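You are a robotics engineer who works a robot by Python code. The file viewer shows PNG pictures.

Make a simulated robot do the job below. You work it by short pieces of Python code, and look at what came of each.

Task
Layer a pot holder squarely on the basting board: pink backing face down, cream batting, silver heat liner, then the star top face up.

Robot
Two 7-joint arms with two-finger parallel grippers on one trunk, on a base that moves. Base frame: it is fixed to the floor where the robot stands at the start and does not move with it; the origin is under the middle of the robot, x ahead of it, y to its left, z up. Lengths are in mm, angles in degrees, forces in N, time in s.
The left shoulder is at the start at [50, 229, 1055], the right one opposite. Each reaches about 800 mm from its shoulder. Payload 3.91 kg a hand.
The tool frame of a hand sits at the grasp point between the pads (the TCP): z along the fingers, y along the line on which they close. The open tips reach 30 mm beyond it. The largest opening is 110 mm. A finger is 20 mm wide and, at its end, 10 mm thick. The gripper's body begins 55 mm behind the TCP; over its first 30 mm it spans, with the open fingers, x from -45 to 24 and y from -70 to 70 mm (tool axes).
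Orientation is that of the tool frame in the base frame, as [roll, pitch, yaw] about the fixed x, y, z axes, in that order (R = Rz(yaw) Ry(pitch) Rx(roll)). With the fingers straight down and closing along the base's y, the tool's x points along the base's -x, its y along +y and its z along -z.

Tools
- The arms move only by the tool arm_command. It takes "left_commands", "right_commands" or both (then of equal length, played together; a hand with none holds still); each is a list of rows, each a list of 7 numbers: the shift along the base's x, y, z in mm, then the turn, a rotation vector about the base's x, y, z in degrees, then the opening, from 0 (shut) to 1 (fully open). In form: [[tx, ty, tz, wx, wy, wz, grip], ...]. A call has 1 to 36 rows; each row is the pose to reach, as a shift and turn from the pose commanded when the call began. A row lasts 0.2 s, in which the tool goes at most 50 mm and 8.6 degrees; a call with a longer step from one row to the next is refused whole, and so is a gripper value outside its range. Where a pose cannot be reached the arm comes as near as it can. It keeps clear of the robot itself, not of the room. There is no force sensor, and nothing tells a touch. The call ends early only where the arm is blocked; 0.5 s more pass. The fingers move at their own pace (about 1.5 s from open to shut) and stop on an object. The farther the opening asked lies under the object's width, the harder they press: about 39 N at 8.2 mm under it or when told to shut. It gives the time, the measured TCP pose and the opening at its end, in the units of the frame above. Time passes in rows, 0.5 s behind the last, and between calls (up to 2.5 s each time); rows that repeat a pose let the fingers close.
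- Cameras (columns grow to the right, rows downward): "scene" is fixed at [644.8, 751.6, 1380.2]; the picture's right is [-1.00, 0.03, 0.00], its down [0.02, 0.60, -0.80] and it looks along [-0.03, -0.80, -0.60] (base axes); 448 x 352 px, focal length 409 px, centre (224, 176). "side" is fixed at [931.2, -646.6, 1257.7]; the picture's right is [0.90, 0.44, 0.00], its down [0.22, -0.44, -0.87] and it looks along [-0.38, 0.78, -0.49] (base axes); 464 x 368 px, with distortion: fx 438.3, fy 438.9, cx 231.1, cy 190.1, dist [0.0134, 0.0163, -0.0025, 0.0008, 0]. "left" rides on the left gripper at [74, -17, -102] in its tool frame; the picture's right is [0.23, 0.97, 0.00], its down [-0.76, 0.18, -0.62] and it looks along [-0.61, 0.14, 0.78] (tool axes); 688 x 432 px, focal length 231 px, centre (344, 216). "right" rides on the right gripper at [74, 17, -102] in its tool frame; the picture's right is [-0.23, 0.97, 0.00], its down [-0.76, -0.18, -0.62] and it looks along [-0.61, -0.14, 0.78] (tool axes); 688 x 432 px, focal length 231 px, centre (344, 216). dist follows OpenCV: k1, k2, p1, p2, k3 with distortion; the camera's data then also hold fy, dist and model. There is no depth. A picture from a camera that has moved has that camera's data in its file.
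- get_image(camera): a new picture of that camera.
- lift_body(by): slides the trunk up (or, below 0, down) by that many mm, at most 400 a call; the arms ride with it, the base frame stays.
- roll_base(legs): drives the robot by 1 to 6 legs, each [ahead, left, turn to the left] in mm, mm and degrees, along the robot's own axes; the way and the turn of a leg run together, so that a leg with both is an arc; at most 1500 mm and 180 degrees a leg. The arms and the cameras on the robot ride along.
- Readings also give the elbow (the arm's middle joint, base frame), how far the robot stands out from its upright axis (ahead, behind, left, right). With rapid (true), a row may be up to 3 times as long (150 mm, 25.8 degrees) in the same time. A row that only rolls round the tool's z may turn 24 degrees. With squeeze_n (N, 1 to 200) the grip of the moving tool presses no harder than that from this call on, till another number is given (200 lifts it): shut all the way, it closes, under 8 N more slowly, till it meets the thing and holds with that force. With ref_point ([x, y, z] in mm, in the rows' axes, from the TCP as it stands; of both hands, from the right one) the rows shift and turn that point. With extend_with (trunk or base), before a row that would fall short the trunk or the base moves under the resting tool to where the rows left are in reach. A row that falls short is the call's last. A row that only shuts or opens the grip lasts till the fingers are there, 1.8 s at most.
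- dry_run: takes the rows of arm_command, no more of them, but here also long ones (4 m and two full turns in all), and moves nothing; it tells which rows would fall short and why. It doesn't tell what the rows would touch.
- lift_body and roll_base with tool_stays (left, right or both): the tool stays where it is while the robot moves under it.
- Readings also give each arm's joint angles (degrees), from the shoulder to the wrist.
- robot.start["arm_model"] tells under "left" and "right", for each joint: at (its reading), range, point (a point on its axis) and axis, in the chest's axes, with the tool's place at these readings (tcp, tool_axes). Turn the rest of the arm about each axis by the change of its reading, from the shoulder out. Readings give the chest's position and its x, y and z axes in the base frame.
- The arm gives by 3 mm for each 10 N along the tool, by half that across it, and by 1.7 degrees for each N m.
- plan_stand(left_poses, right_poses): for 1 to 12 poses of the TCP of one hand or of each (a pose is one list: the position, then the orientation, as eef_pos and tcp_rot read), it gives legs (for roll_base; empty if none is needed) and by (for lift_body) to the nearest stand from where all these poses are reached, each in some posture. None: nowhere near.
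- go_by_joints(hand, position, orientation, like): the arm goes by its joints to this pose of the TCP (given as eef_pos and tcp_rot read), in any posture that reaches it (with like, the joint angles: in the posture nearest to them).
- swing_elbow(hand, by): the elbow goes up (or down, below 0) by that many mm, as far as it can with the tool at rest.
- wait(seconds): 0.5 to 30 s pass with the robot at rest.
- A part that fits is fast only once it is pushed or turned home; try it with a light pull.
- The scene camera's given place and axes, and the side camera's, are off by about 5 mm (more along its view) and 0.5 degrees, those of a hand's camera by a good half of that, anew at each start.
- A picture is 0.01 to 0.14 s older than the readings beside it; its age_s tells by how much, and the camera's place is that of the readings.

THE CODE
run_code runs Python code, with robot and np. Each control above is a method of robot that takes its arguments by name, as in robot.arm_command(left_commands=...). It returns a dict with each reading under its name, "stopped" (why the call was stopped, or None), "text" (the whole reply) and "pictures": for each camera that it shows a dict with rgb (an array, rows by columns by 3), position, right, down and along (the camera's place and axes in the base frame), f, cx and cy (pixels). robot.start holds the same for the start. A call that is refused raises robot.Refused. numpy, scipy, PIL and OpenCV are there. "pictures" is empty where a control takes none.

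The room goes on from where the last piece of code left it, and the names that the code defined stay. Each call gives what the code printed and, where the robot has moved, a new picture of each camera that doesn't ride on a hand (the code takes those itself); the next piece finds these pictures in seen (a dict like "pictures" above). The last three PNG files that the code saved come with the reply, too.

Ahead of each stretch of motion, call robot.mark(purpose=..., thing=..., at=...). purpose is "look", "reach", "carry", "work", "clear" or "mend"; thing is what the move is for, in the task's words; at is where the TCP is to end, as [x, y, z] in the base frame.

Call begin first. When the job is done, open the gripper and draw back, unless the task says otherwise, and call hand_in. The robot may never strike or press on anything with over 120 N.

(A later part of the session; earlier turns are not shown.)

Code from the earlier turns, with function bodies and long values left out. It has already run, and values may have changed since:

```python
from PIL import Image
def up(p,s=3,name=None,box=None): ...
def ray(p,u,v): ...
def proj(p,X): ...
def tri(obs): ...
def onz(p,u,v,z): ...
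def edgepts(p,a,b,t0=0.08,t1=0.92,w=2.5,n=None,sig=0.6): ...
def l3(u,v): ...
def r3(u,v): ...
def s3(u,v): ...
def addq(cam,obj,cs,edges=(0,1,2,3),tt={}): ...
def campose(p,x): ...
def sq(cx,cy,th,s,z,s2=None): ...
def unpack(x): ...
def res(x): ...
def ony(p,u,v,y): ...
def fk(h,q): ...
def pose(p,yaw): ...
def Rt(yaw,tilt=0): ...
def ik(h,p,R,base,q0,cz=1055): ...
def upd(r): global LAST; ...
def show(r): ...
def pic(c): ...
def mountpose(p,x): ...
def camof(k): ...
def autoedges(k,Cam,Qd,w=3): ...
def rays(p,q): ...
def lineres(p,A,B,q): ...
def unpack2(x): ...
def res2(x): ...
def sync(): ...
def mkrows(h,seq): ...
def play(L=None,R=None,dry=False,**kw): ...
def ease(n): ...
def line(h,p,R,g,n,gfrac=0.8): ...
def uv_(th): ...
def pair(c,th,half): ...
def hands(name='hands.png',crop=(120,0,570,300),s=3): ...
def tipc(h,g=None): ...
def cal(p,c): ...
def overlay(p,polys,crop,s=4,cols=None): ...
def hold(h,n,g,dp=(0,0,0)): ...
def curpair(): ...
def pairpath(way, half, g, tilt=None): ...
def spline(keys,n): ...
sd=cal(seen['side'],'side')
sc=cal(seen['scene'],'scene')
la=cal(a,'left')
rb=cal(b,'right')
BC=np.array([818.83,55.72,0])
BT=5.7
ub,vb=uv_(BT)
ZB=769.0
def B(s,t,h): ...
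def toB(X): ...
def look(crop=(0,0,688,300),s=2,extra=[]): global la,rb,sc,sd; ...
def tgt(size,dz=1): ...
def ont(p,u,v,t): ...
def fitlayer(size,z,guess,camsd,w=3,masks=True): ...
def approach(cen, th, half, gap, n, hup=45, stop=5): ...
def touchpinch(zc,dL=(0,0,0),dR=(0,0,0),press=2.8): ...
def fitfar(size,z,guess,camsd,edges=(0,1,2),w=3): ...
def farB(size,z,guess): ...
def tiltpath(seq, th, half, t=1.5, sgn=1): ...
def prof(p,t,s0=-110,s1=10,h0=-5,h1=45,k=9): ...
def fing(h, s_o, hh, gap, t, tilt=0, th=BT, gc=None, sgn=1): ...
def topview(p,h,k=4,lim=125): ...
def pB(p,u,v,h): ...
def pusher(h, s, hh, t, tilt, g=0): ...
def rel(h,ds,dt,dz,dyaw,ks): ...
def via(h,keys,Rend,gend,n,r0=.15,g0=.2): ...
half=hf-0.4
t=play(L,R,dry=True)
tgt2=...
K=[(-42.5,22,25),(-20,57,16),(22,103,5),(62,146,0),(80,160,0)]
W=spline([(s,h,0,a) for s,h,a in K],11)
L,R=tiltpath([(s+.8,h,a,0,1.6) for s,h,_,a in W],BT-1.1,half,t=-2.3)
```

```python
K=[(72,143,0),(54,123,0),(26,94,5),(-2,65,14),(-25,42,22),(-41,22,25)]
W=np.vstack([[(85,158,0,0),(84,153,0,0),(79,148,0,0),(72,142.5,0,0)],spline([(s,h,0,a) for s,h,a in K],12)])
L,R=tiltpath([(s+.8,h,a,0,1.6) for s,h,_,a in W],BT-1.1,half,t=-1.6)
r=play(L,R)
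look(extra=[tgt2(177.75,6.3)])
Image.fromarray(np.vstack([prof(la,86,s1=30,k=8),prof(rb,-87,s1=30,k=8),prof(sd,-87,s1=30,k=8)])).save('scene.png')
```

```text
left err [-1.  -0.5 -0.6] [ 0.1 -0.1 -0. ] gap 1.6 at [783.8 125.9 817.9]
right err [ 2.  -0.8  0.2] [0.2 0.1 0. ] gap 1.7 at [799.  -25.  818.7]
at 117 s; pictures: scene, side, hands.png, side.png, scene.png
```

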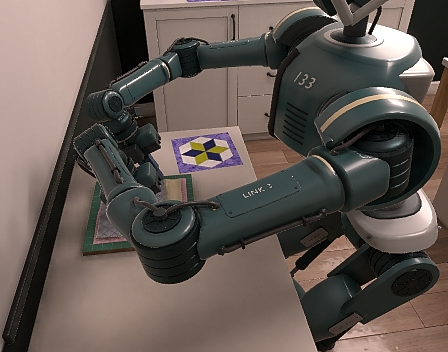

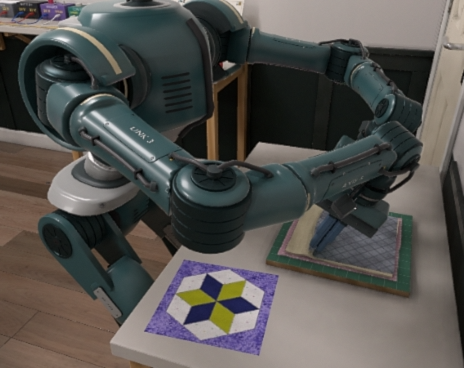

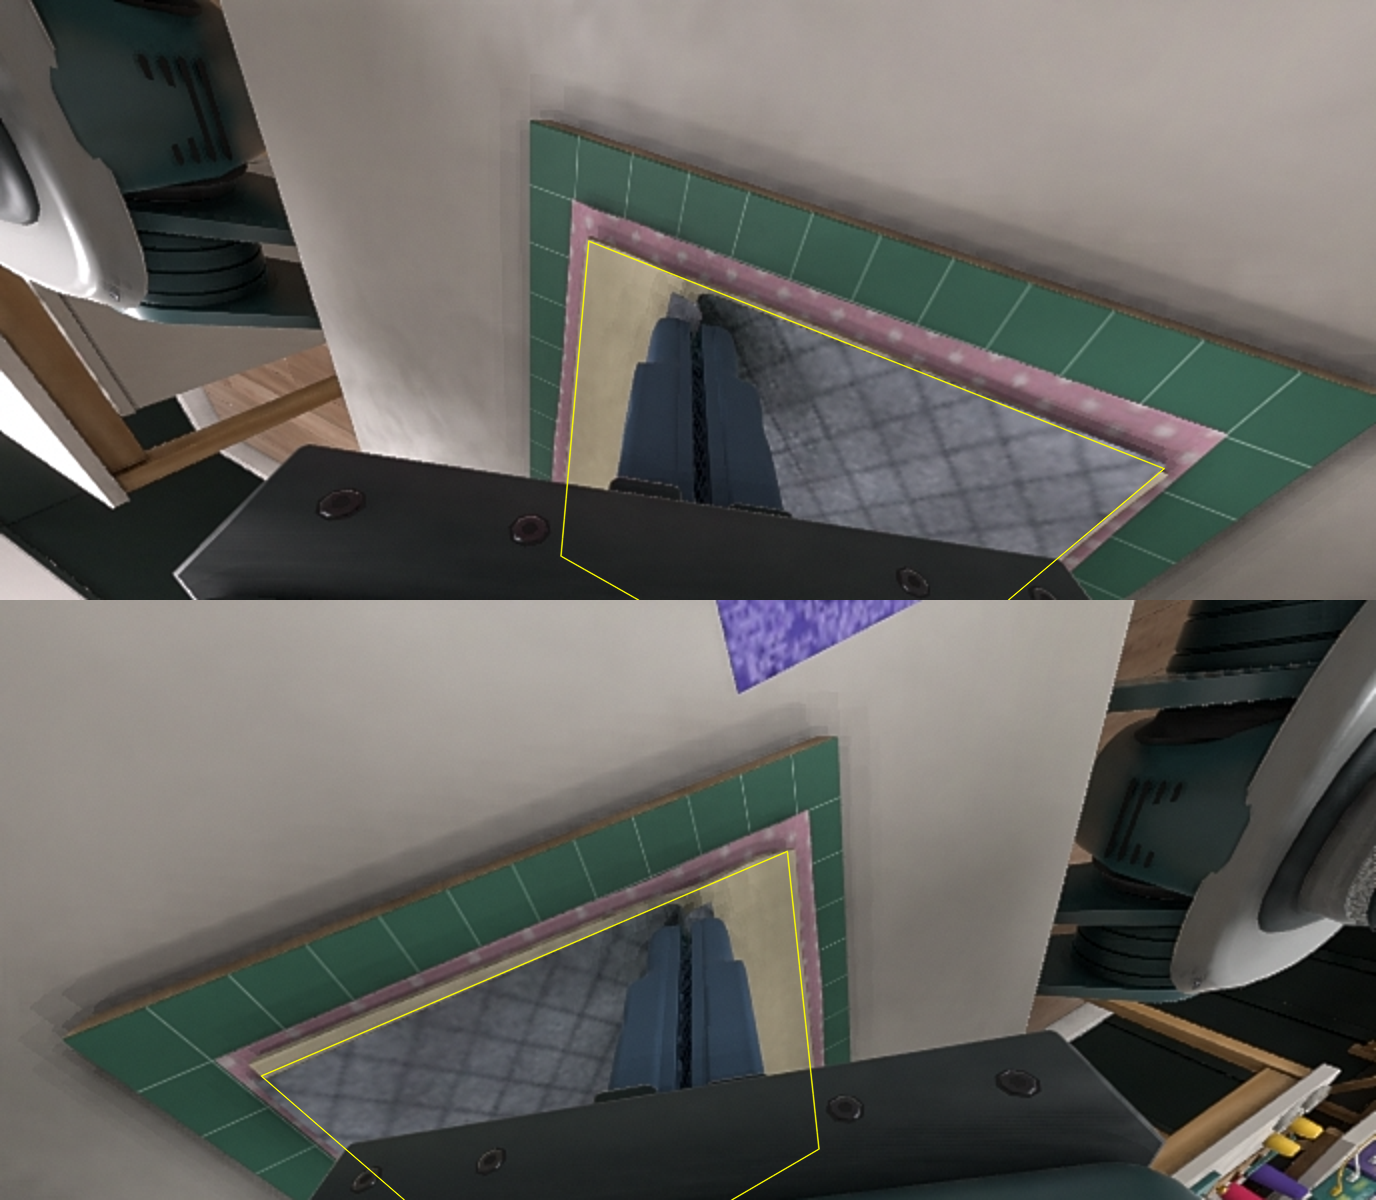

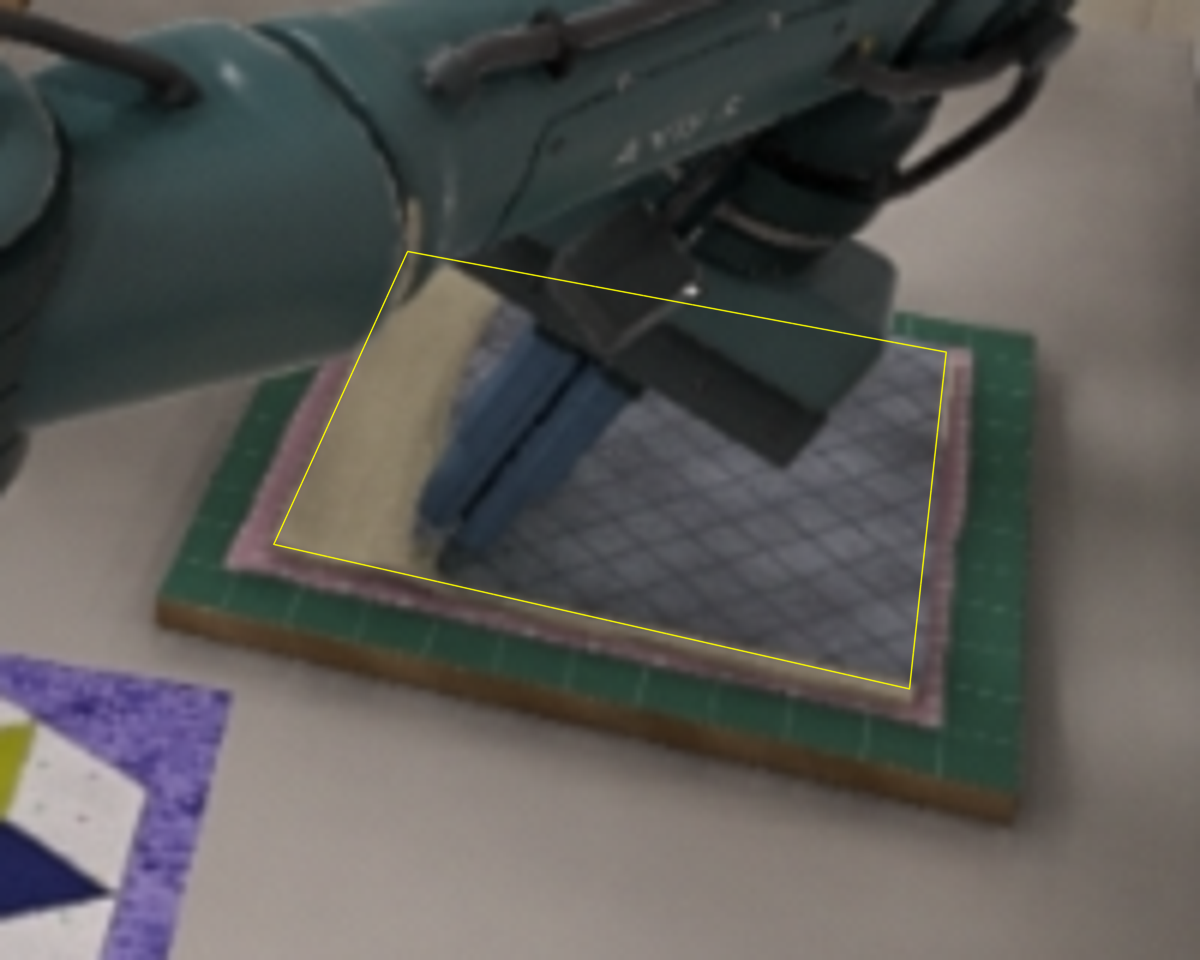

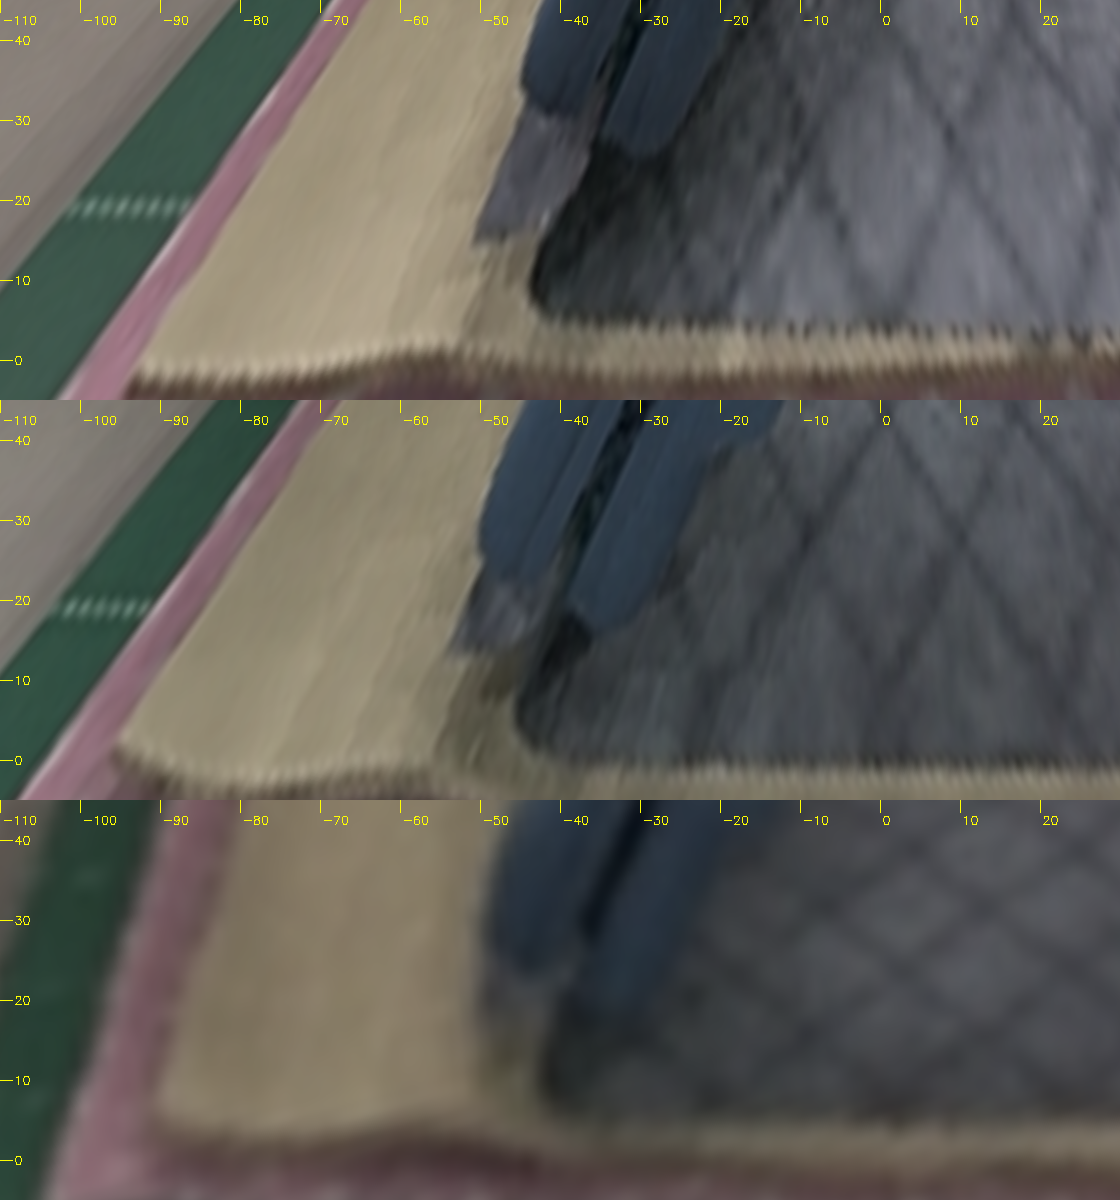

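```python
K=[(-46.5,19,25),(-50,15.5,22),(-51.5,12.5,15),(-52.2,10,8),(-52.3,8,3),(-52.3,6.5,1)]
L,R=tiltpath([(s+.8,h,a,0,1.6) for s,h,a in K],BT-1.1,half,t=-1.6)
robot.mark(purpose='carry',thing='silver heat liner',at=[float(a) for a in B(-52,-1.6,8)])
r=play(L,R)
look(extra=[tgt2(177.75,6.3)])
Image.fromarray(np.vstack([prof(la,86,s1=30,k=8),prof(rb,-87,s1=30,k=8),prof(sd,-87,s1=30,k=8)])).save('scene.png')
```

```text
left err [-1.9 -2.   2.8] [-0.1 -0.   0.1] gap 1.6 at [759.5 122.3 808.3]
right err [0.1 0.6 1.3] [-0.   0.1 -0. ] gap 1.7 at [773.6 -25.7 806.8]
at 119 s; pictures: scene, side, hands.png, side.png, scene.png
```

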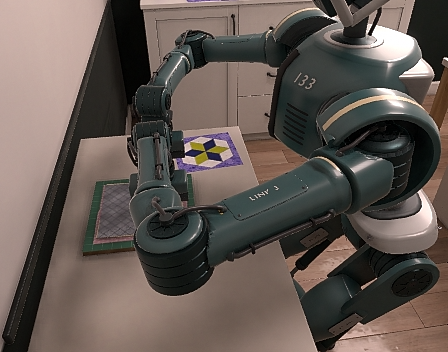

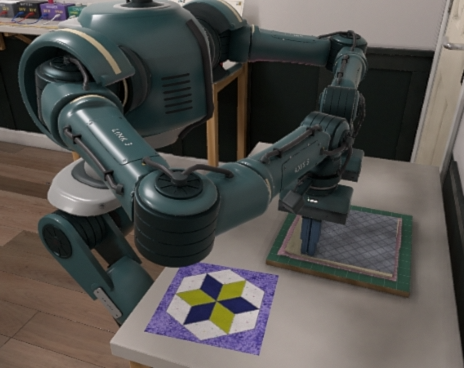

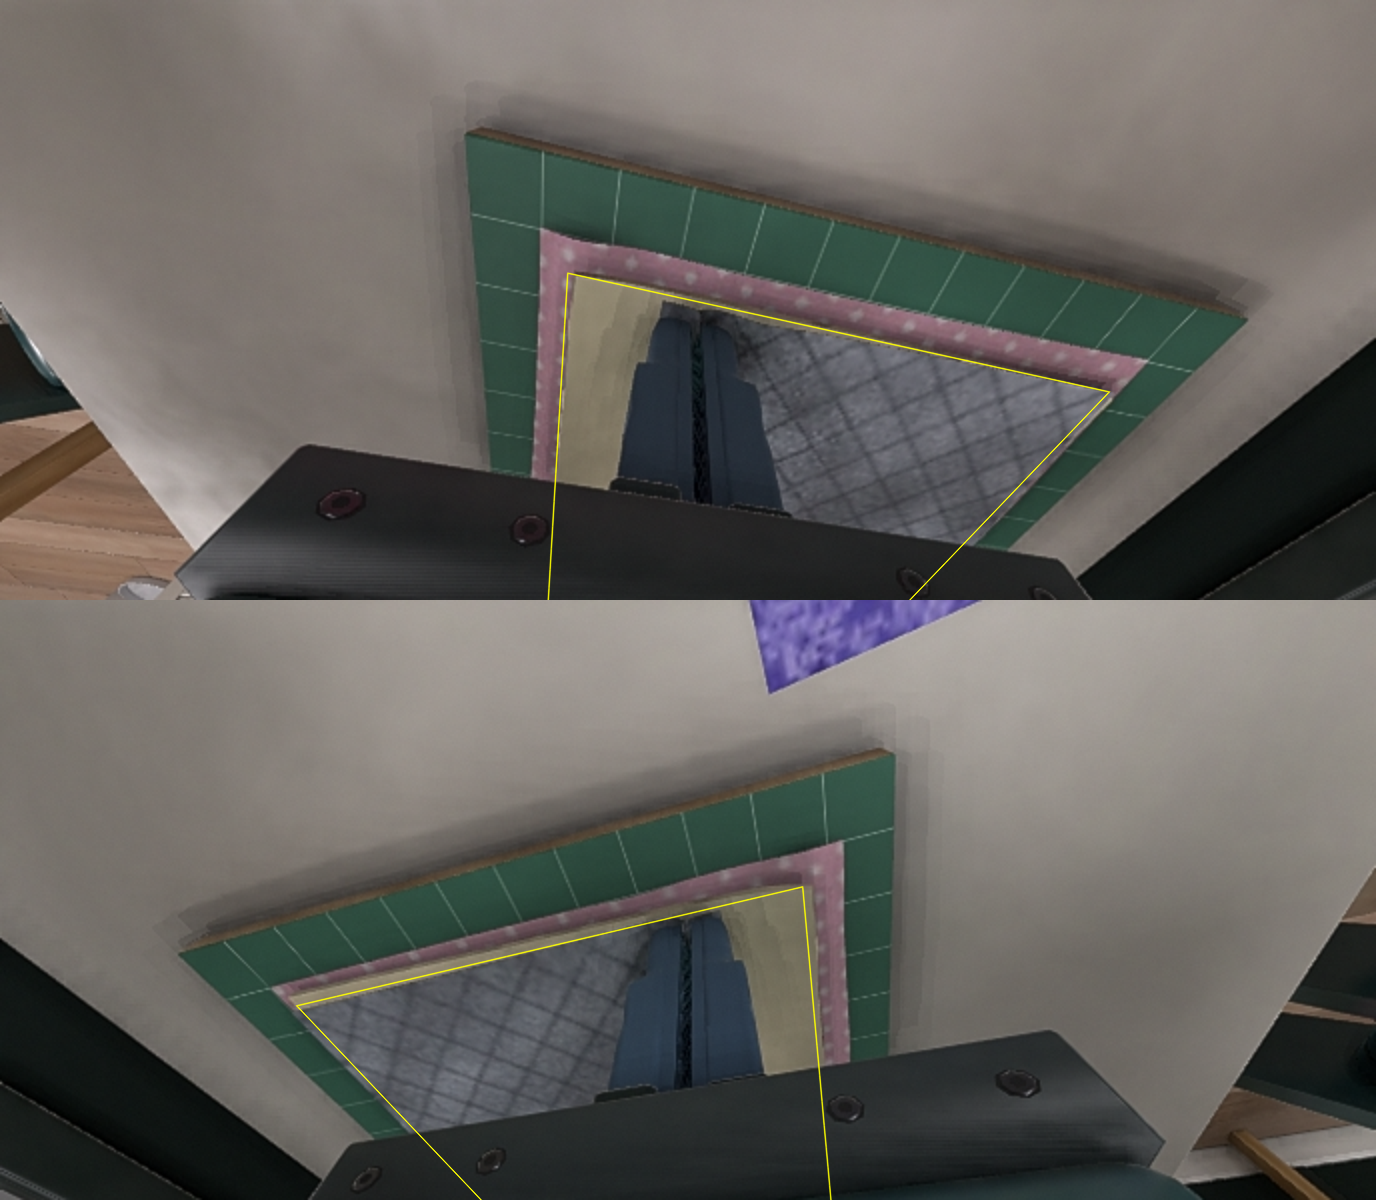

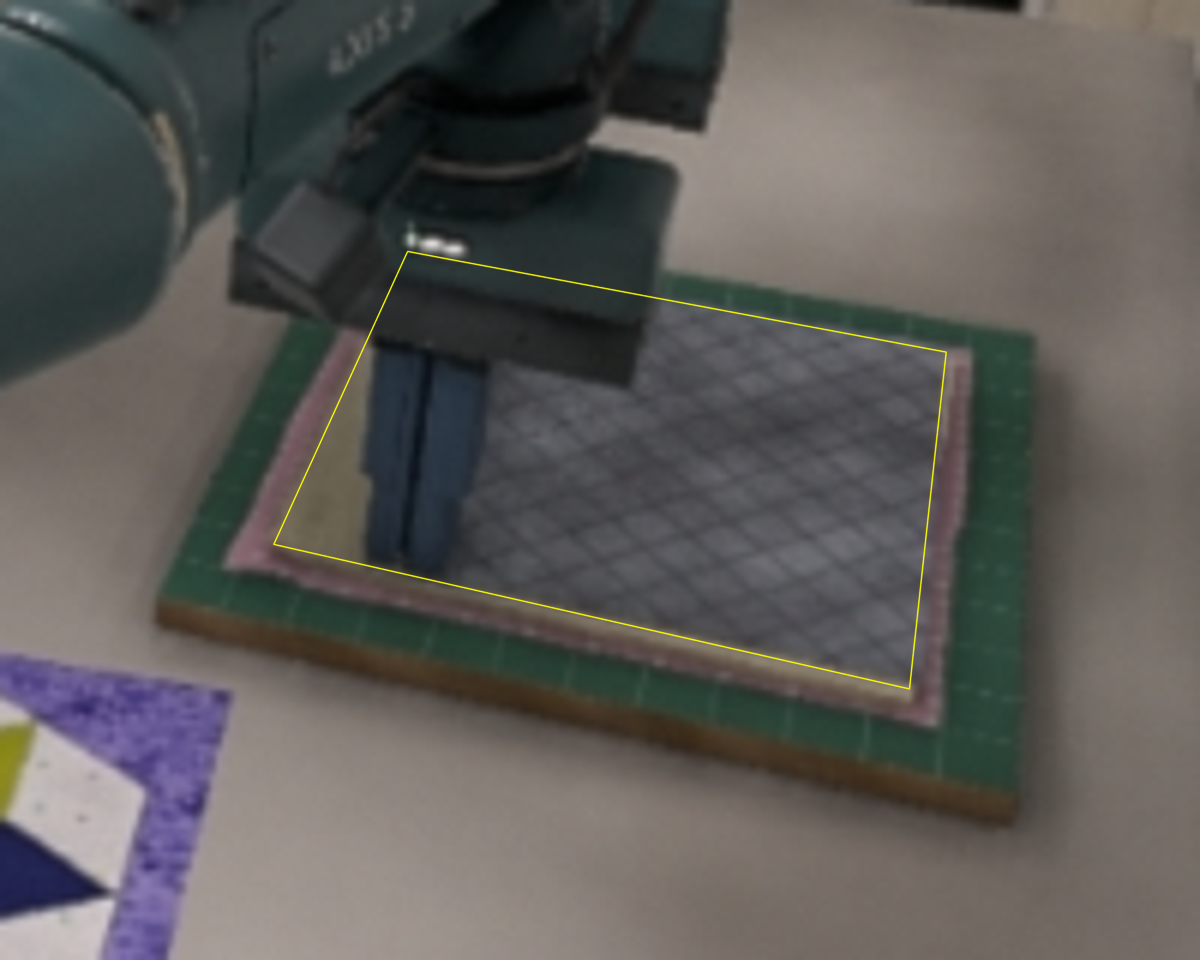

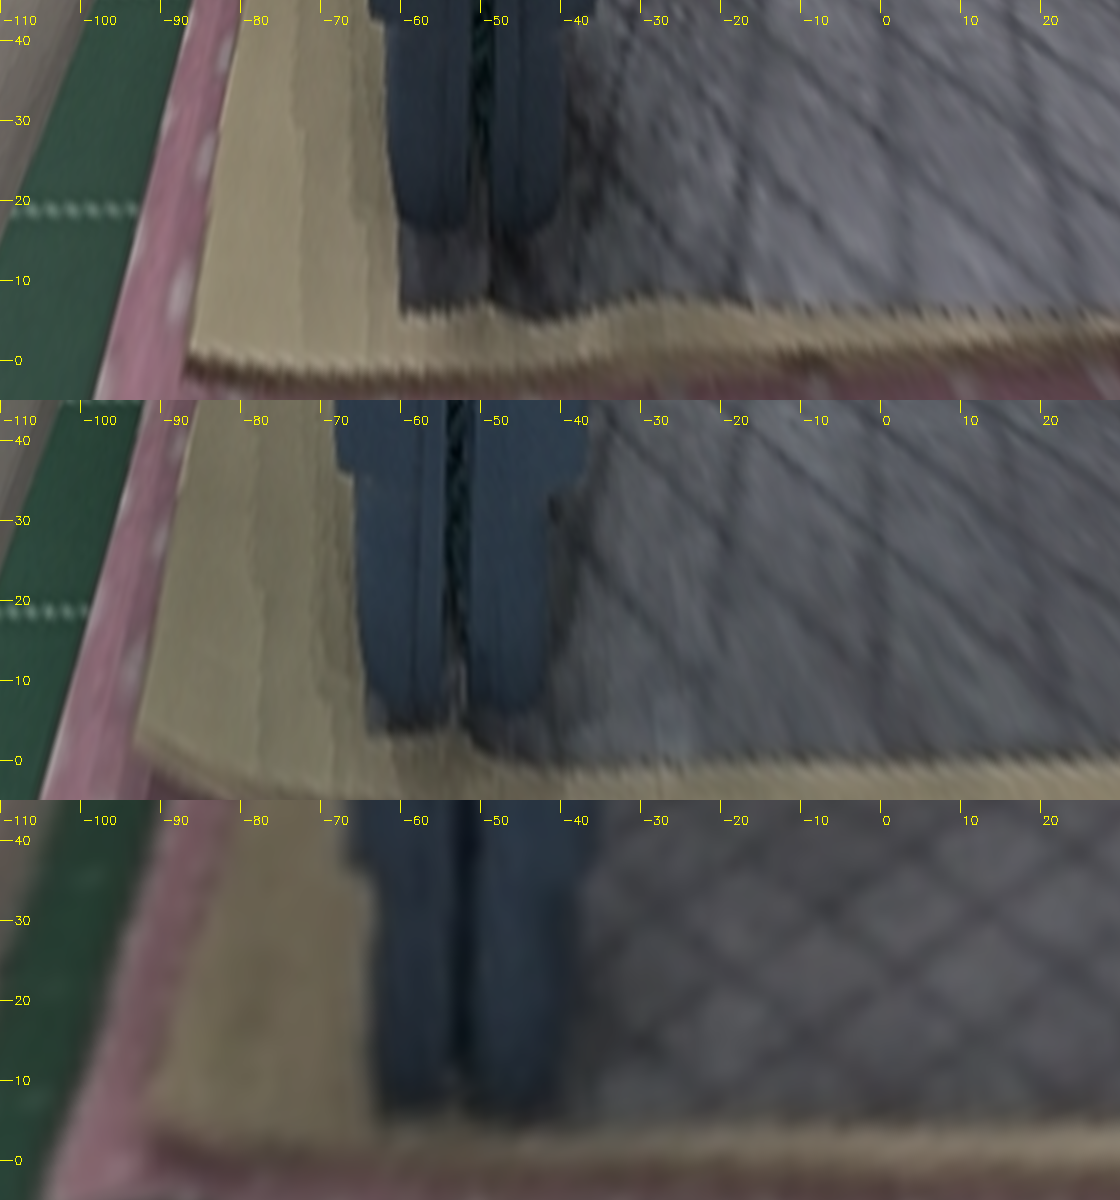

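```python
gs=[6,10.3,14.6,18.9,23.2,27.5];gr=[3,8.5,13.5,18,22.5,27.5]
L,R=tiltpath([(-51.5,6.5,.8,gc,g_) for gc,g_ in zip(gs,gr)],BT-1.1,half,t=-1.6)
R=[(p+[0,0,-.3],Rm,g_) for p,Rm,g_ in R]
robot.mark(purpose='work',thing='silver heat liner',at=[float(a) for a in B(-65,-1.6,8)])
r=play(L,R)
look(extra=[tgt2(177.75,6.3),tgt(199.1)])
Image.fromarray(np.vstack([prof(la,86,s1=30,k=8),prof(rb,-87,s1=30,k=8),prof(sd,-87,s1=30,k=8)])).save('scene.png')
```

```text
left err [ 0.6 -2.2  1.6] [ 0.  -0.1 -0. ] gap 27.8 at [749.  121.1 807.3]
right err [ 0.7 -0.2  2. ] [ 0.2 -0.1  0.1] gap 27.7 at [761.2 -27.6 807.4]
at 121 s; pictures: scene, side, hands.png, side.png, scene.png
```

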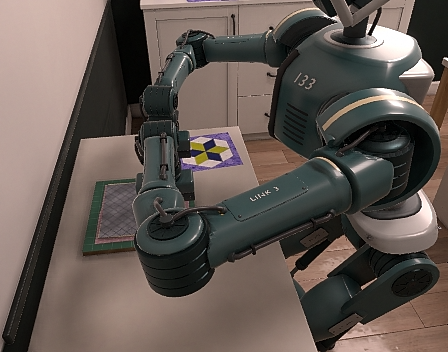

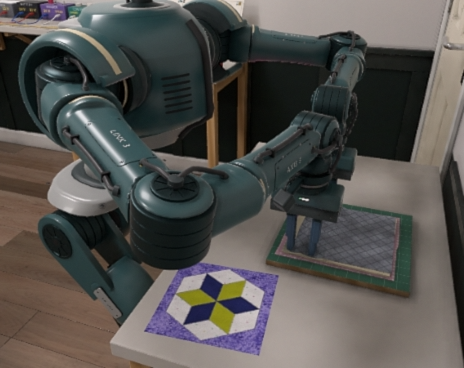

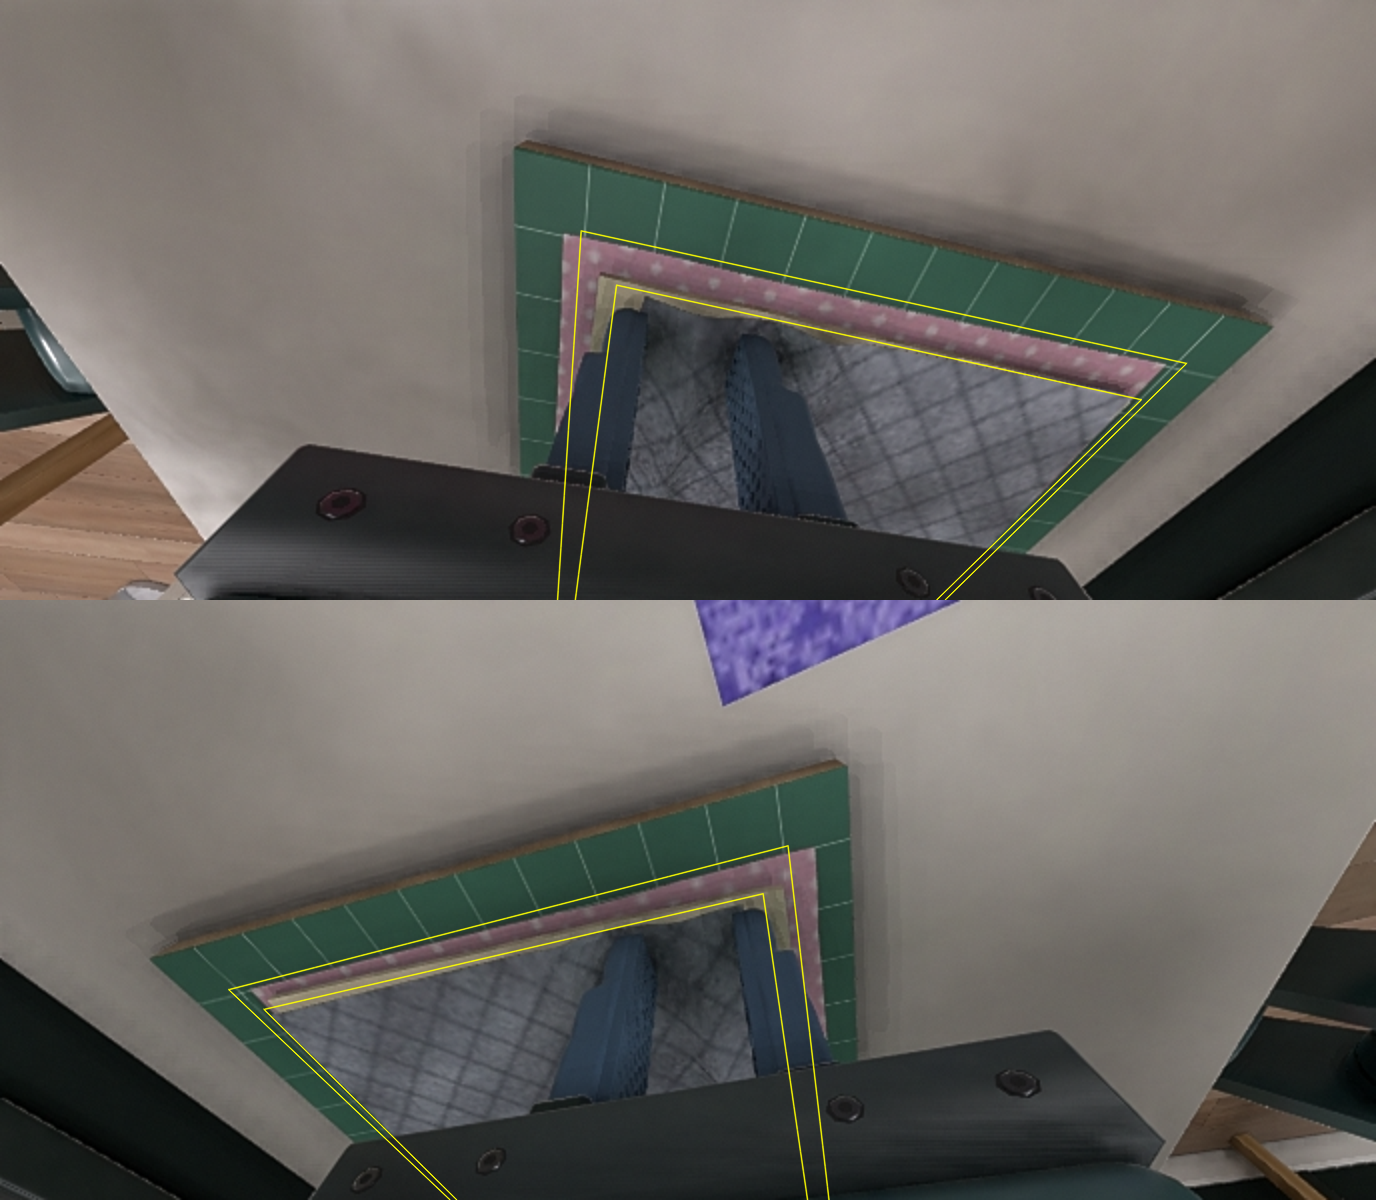

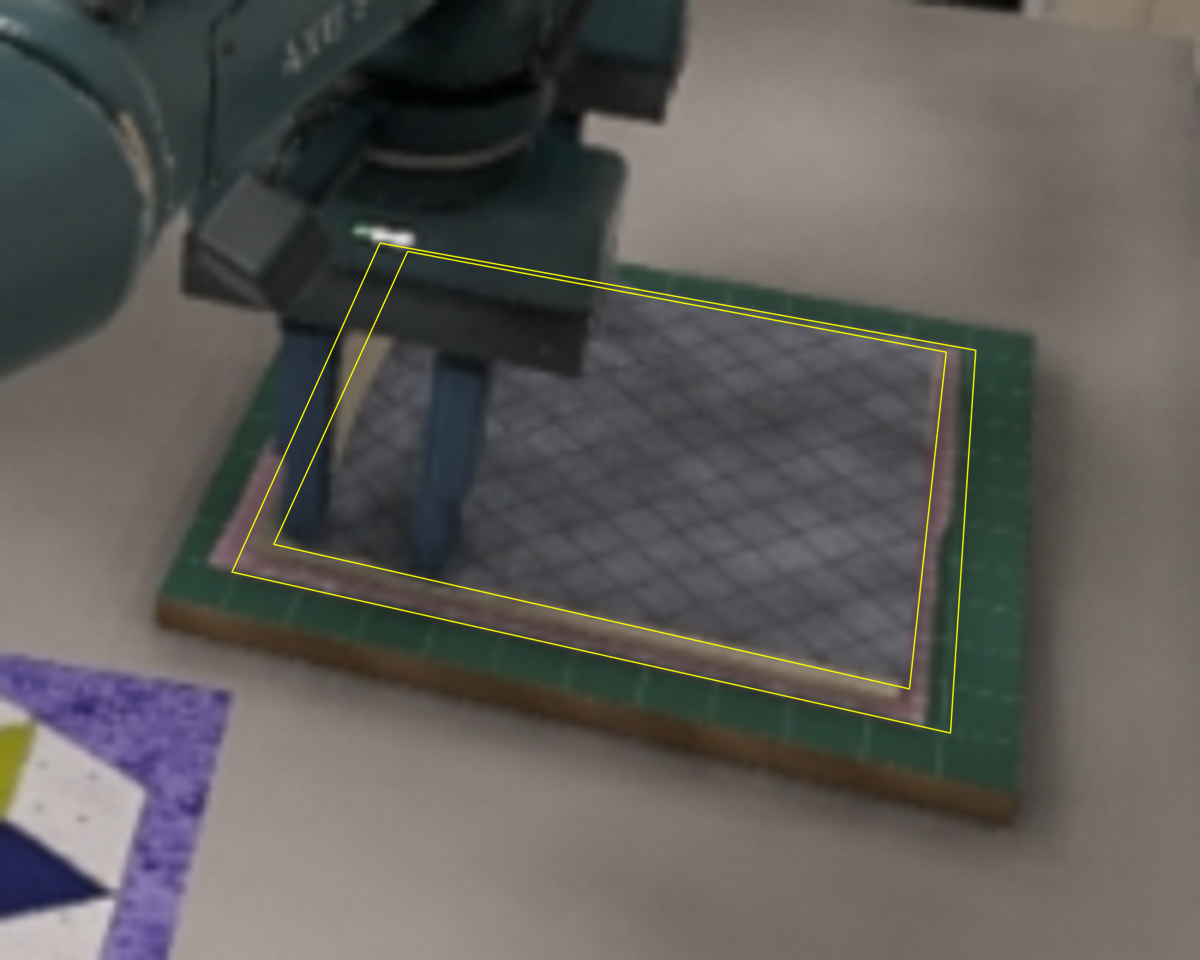

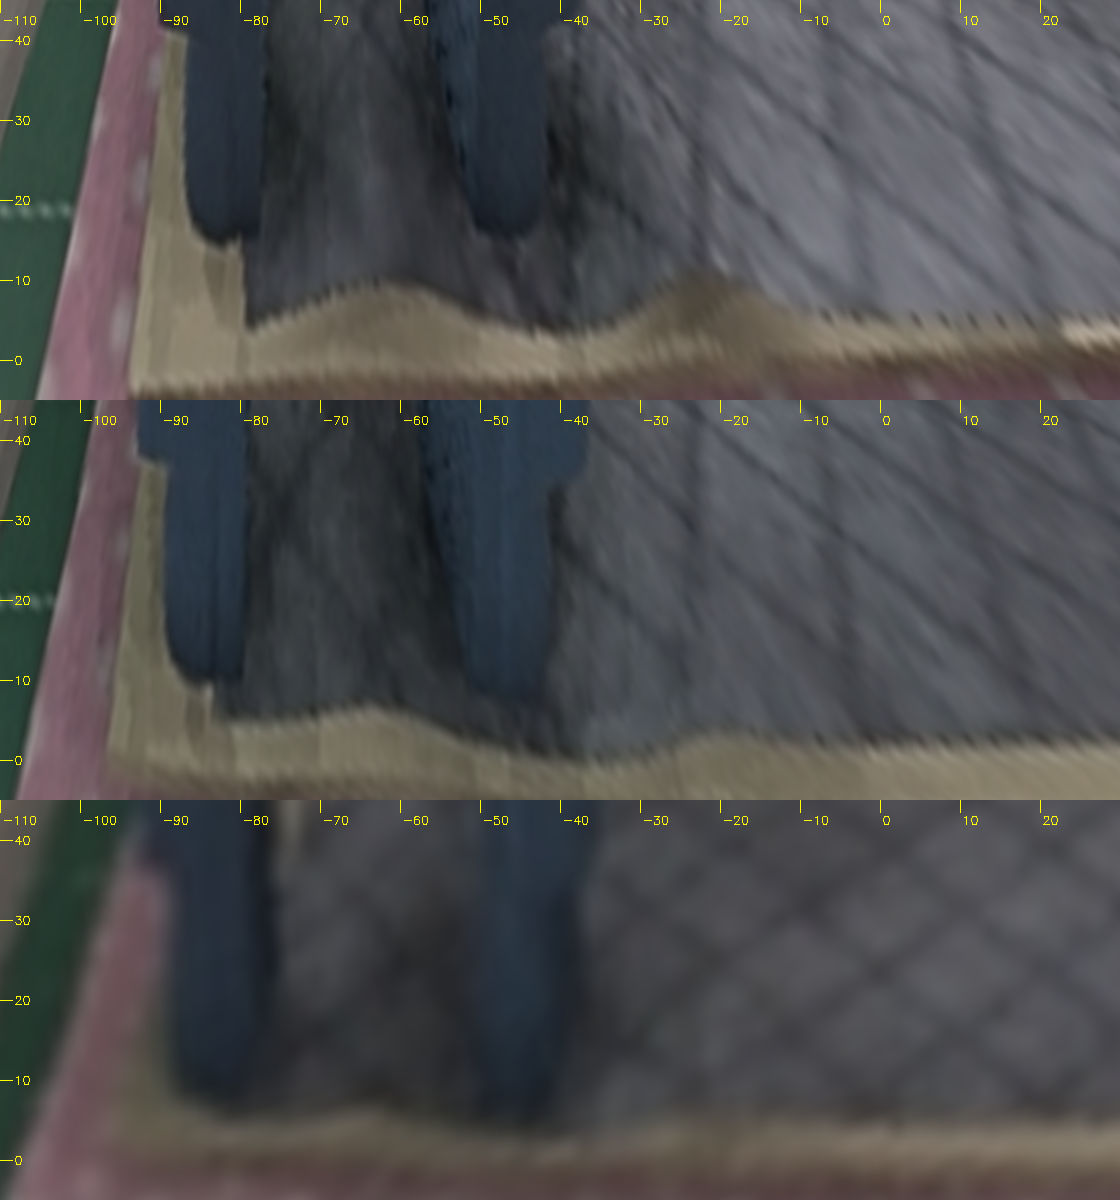

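```python
seq=[(-79,13,27.5,76),(-78,21,42,73),(-76,24,56,69),(-74,24,70,66),(-72,22,84,64),(-71,20,92,63)]
L=[fing('left',s,h,g_,t-1.6,th=BT-1) for s,h,g_,t in seq];R=[fing('right',s-1,h,g_,-t-1.6,th=BT-1) for s,h,g_,t in seq]
t=play(L,R,dry=True);print(t)
if t.startswith('every'):
    robot.mark(purpose='mend',thing='silver heat liner',at=[float(a) for a in B(-25,-1.6,8)])
    r=play(L,R)
    look(extra=[tgt2(177.75,6.3),tgt(199.1)])
    Image.fromarray(np.vstack([prof(la,86,s1=30,k=8),prof(rb,-87,s1=30,k=8),prof(sd,-87,s1=30,k=8)])).save('scene.png')
```

```text
every row is in reach
left err [-0.5  0.2  0.6] [-0.1 -0.   0. ] gap 91.7 at [787.4 113.7 819.6]
right err [1.6 0.9 0.6] [-0.   0.2 -0.1] gap 91.9 at [801.  -11.  819.6]
at 122 s; pictures: scene, side, hands.png, side.png, scene.png
```

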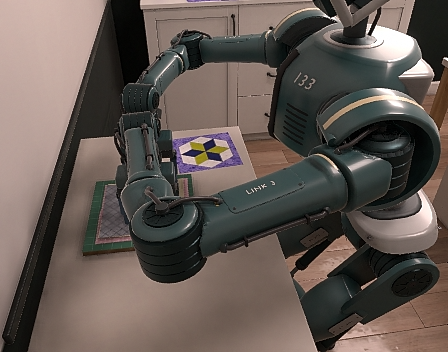

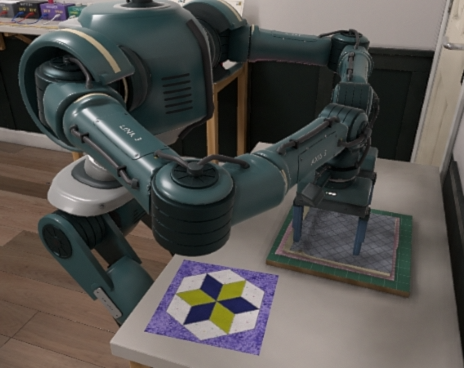

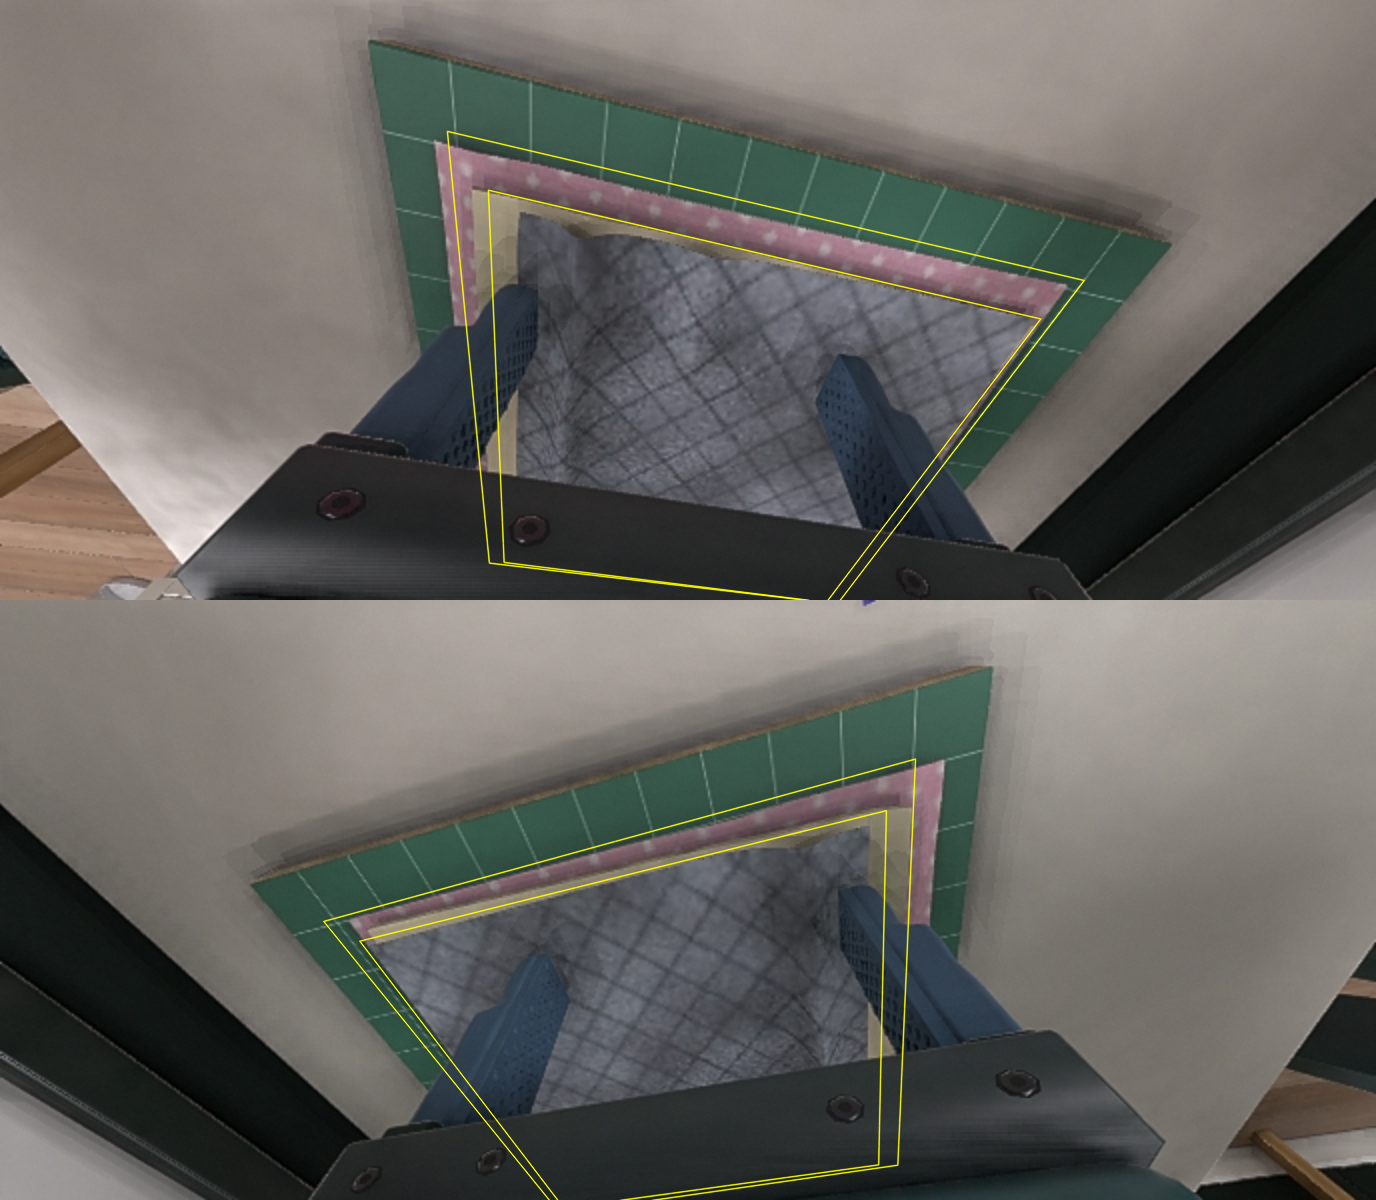

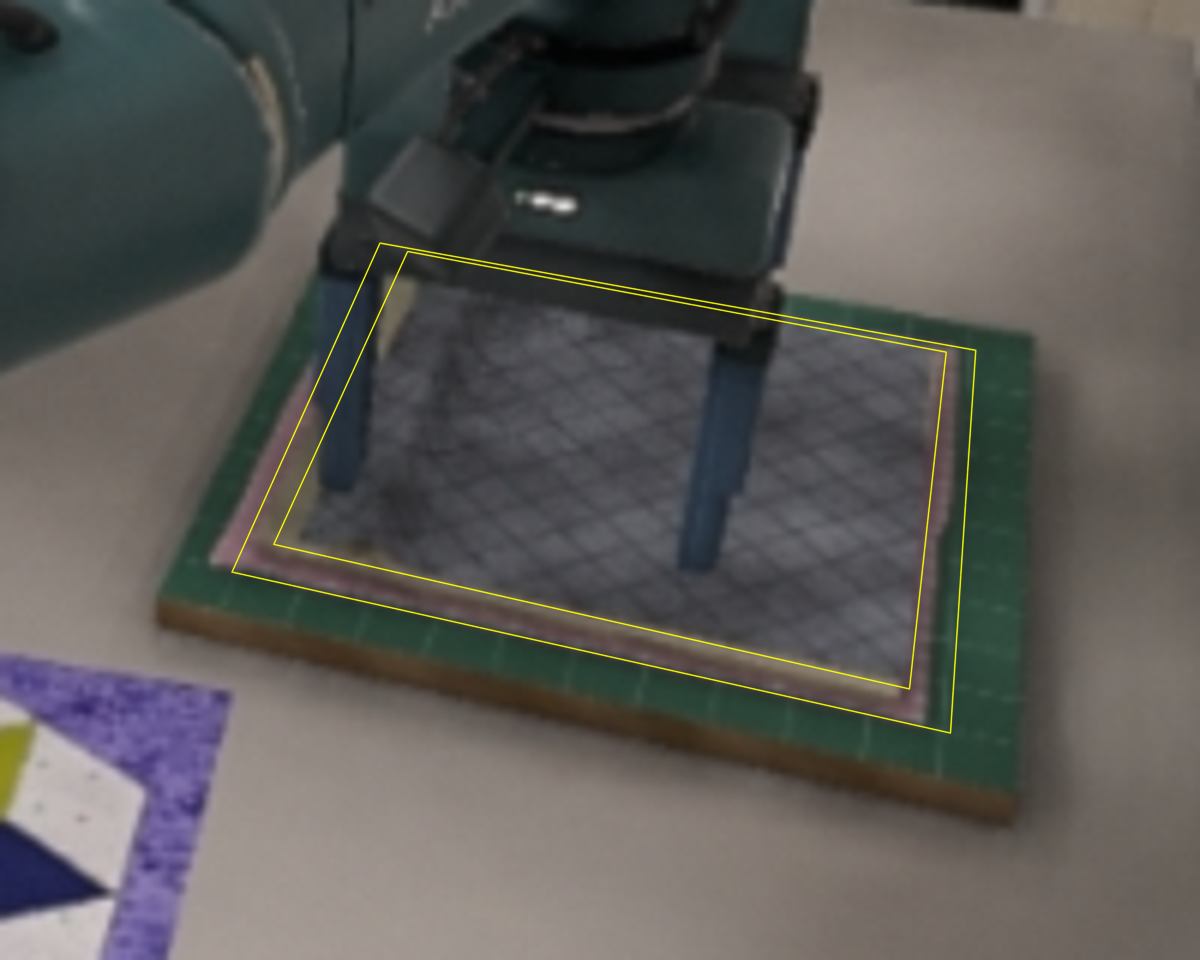

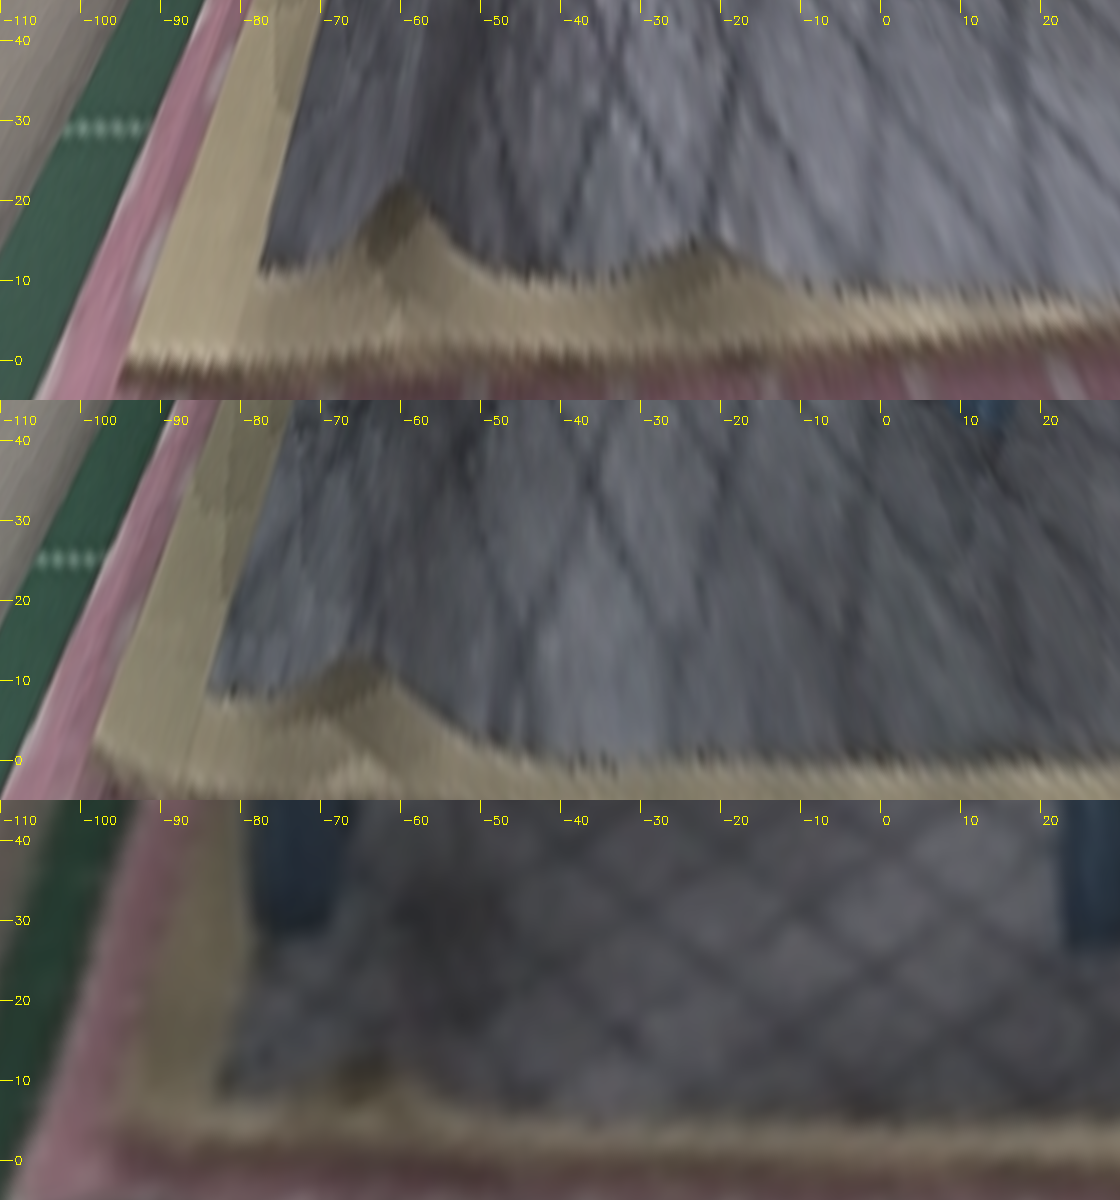

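```python
L=[fing('left',s,h,g_,61.4,th=BT-1) for s,h,g_ in[(-70,13,92),(-69.5,7.5,92),(-69.5,5.9,92),(-70.5,5.9,95.7),(-72.8,5.9,99.4),(-75.5,5.9,103.1),(-79,5.9,106.8)]]
R=[fing('right',s,h,g_,-64.6,th=BT-1) for s,h,g_ in[(-72.5,13,92),(-72.5,7.5,92),(-72.5,5.8,92),(-73,5.8,95.1),(-74.5,5.8,98.2),(-76.5,5.8,101.3),(-79.5,5.8,104.4)]]
r=play(L,R)
look(extra=[tgt2(177.75,6.3),tgt(199.1)])
Image.fromarray(np.vstack([prof(la,86,s1=30,k=8),prof(rb,-87,s1=30,k=8),prof(sd,-87,s1=30,k=8)])).save('scene.png')
```

```text
left err [0.6 0.1 1.2] [ 0.  -0.3  0. ] gap 106.3 at [787.9 113.4 806.1]
right err [ 1.6 -0.   2.5] [ 0.1 -0.2 -0.2] gap 104.3 at [799.8 -12.2 807.3]
at 124 s; pictures: scene, side, hands.png, side.png, scene.png
```

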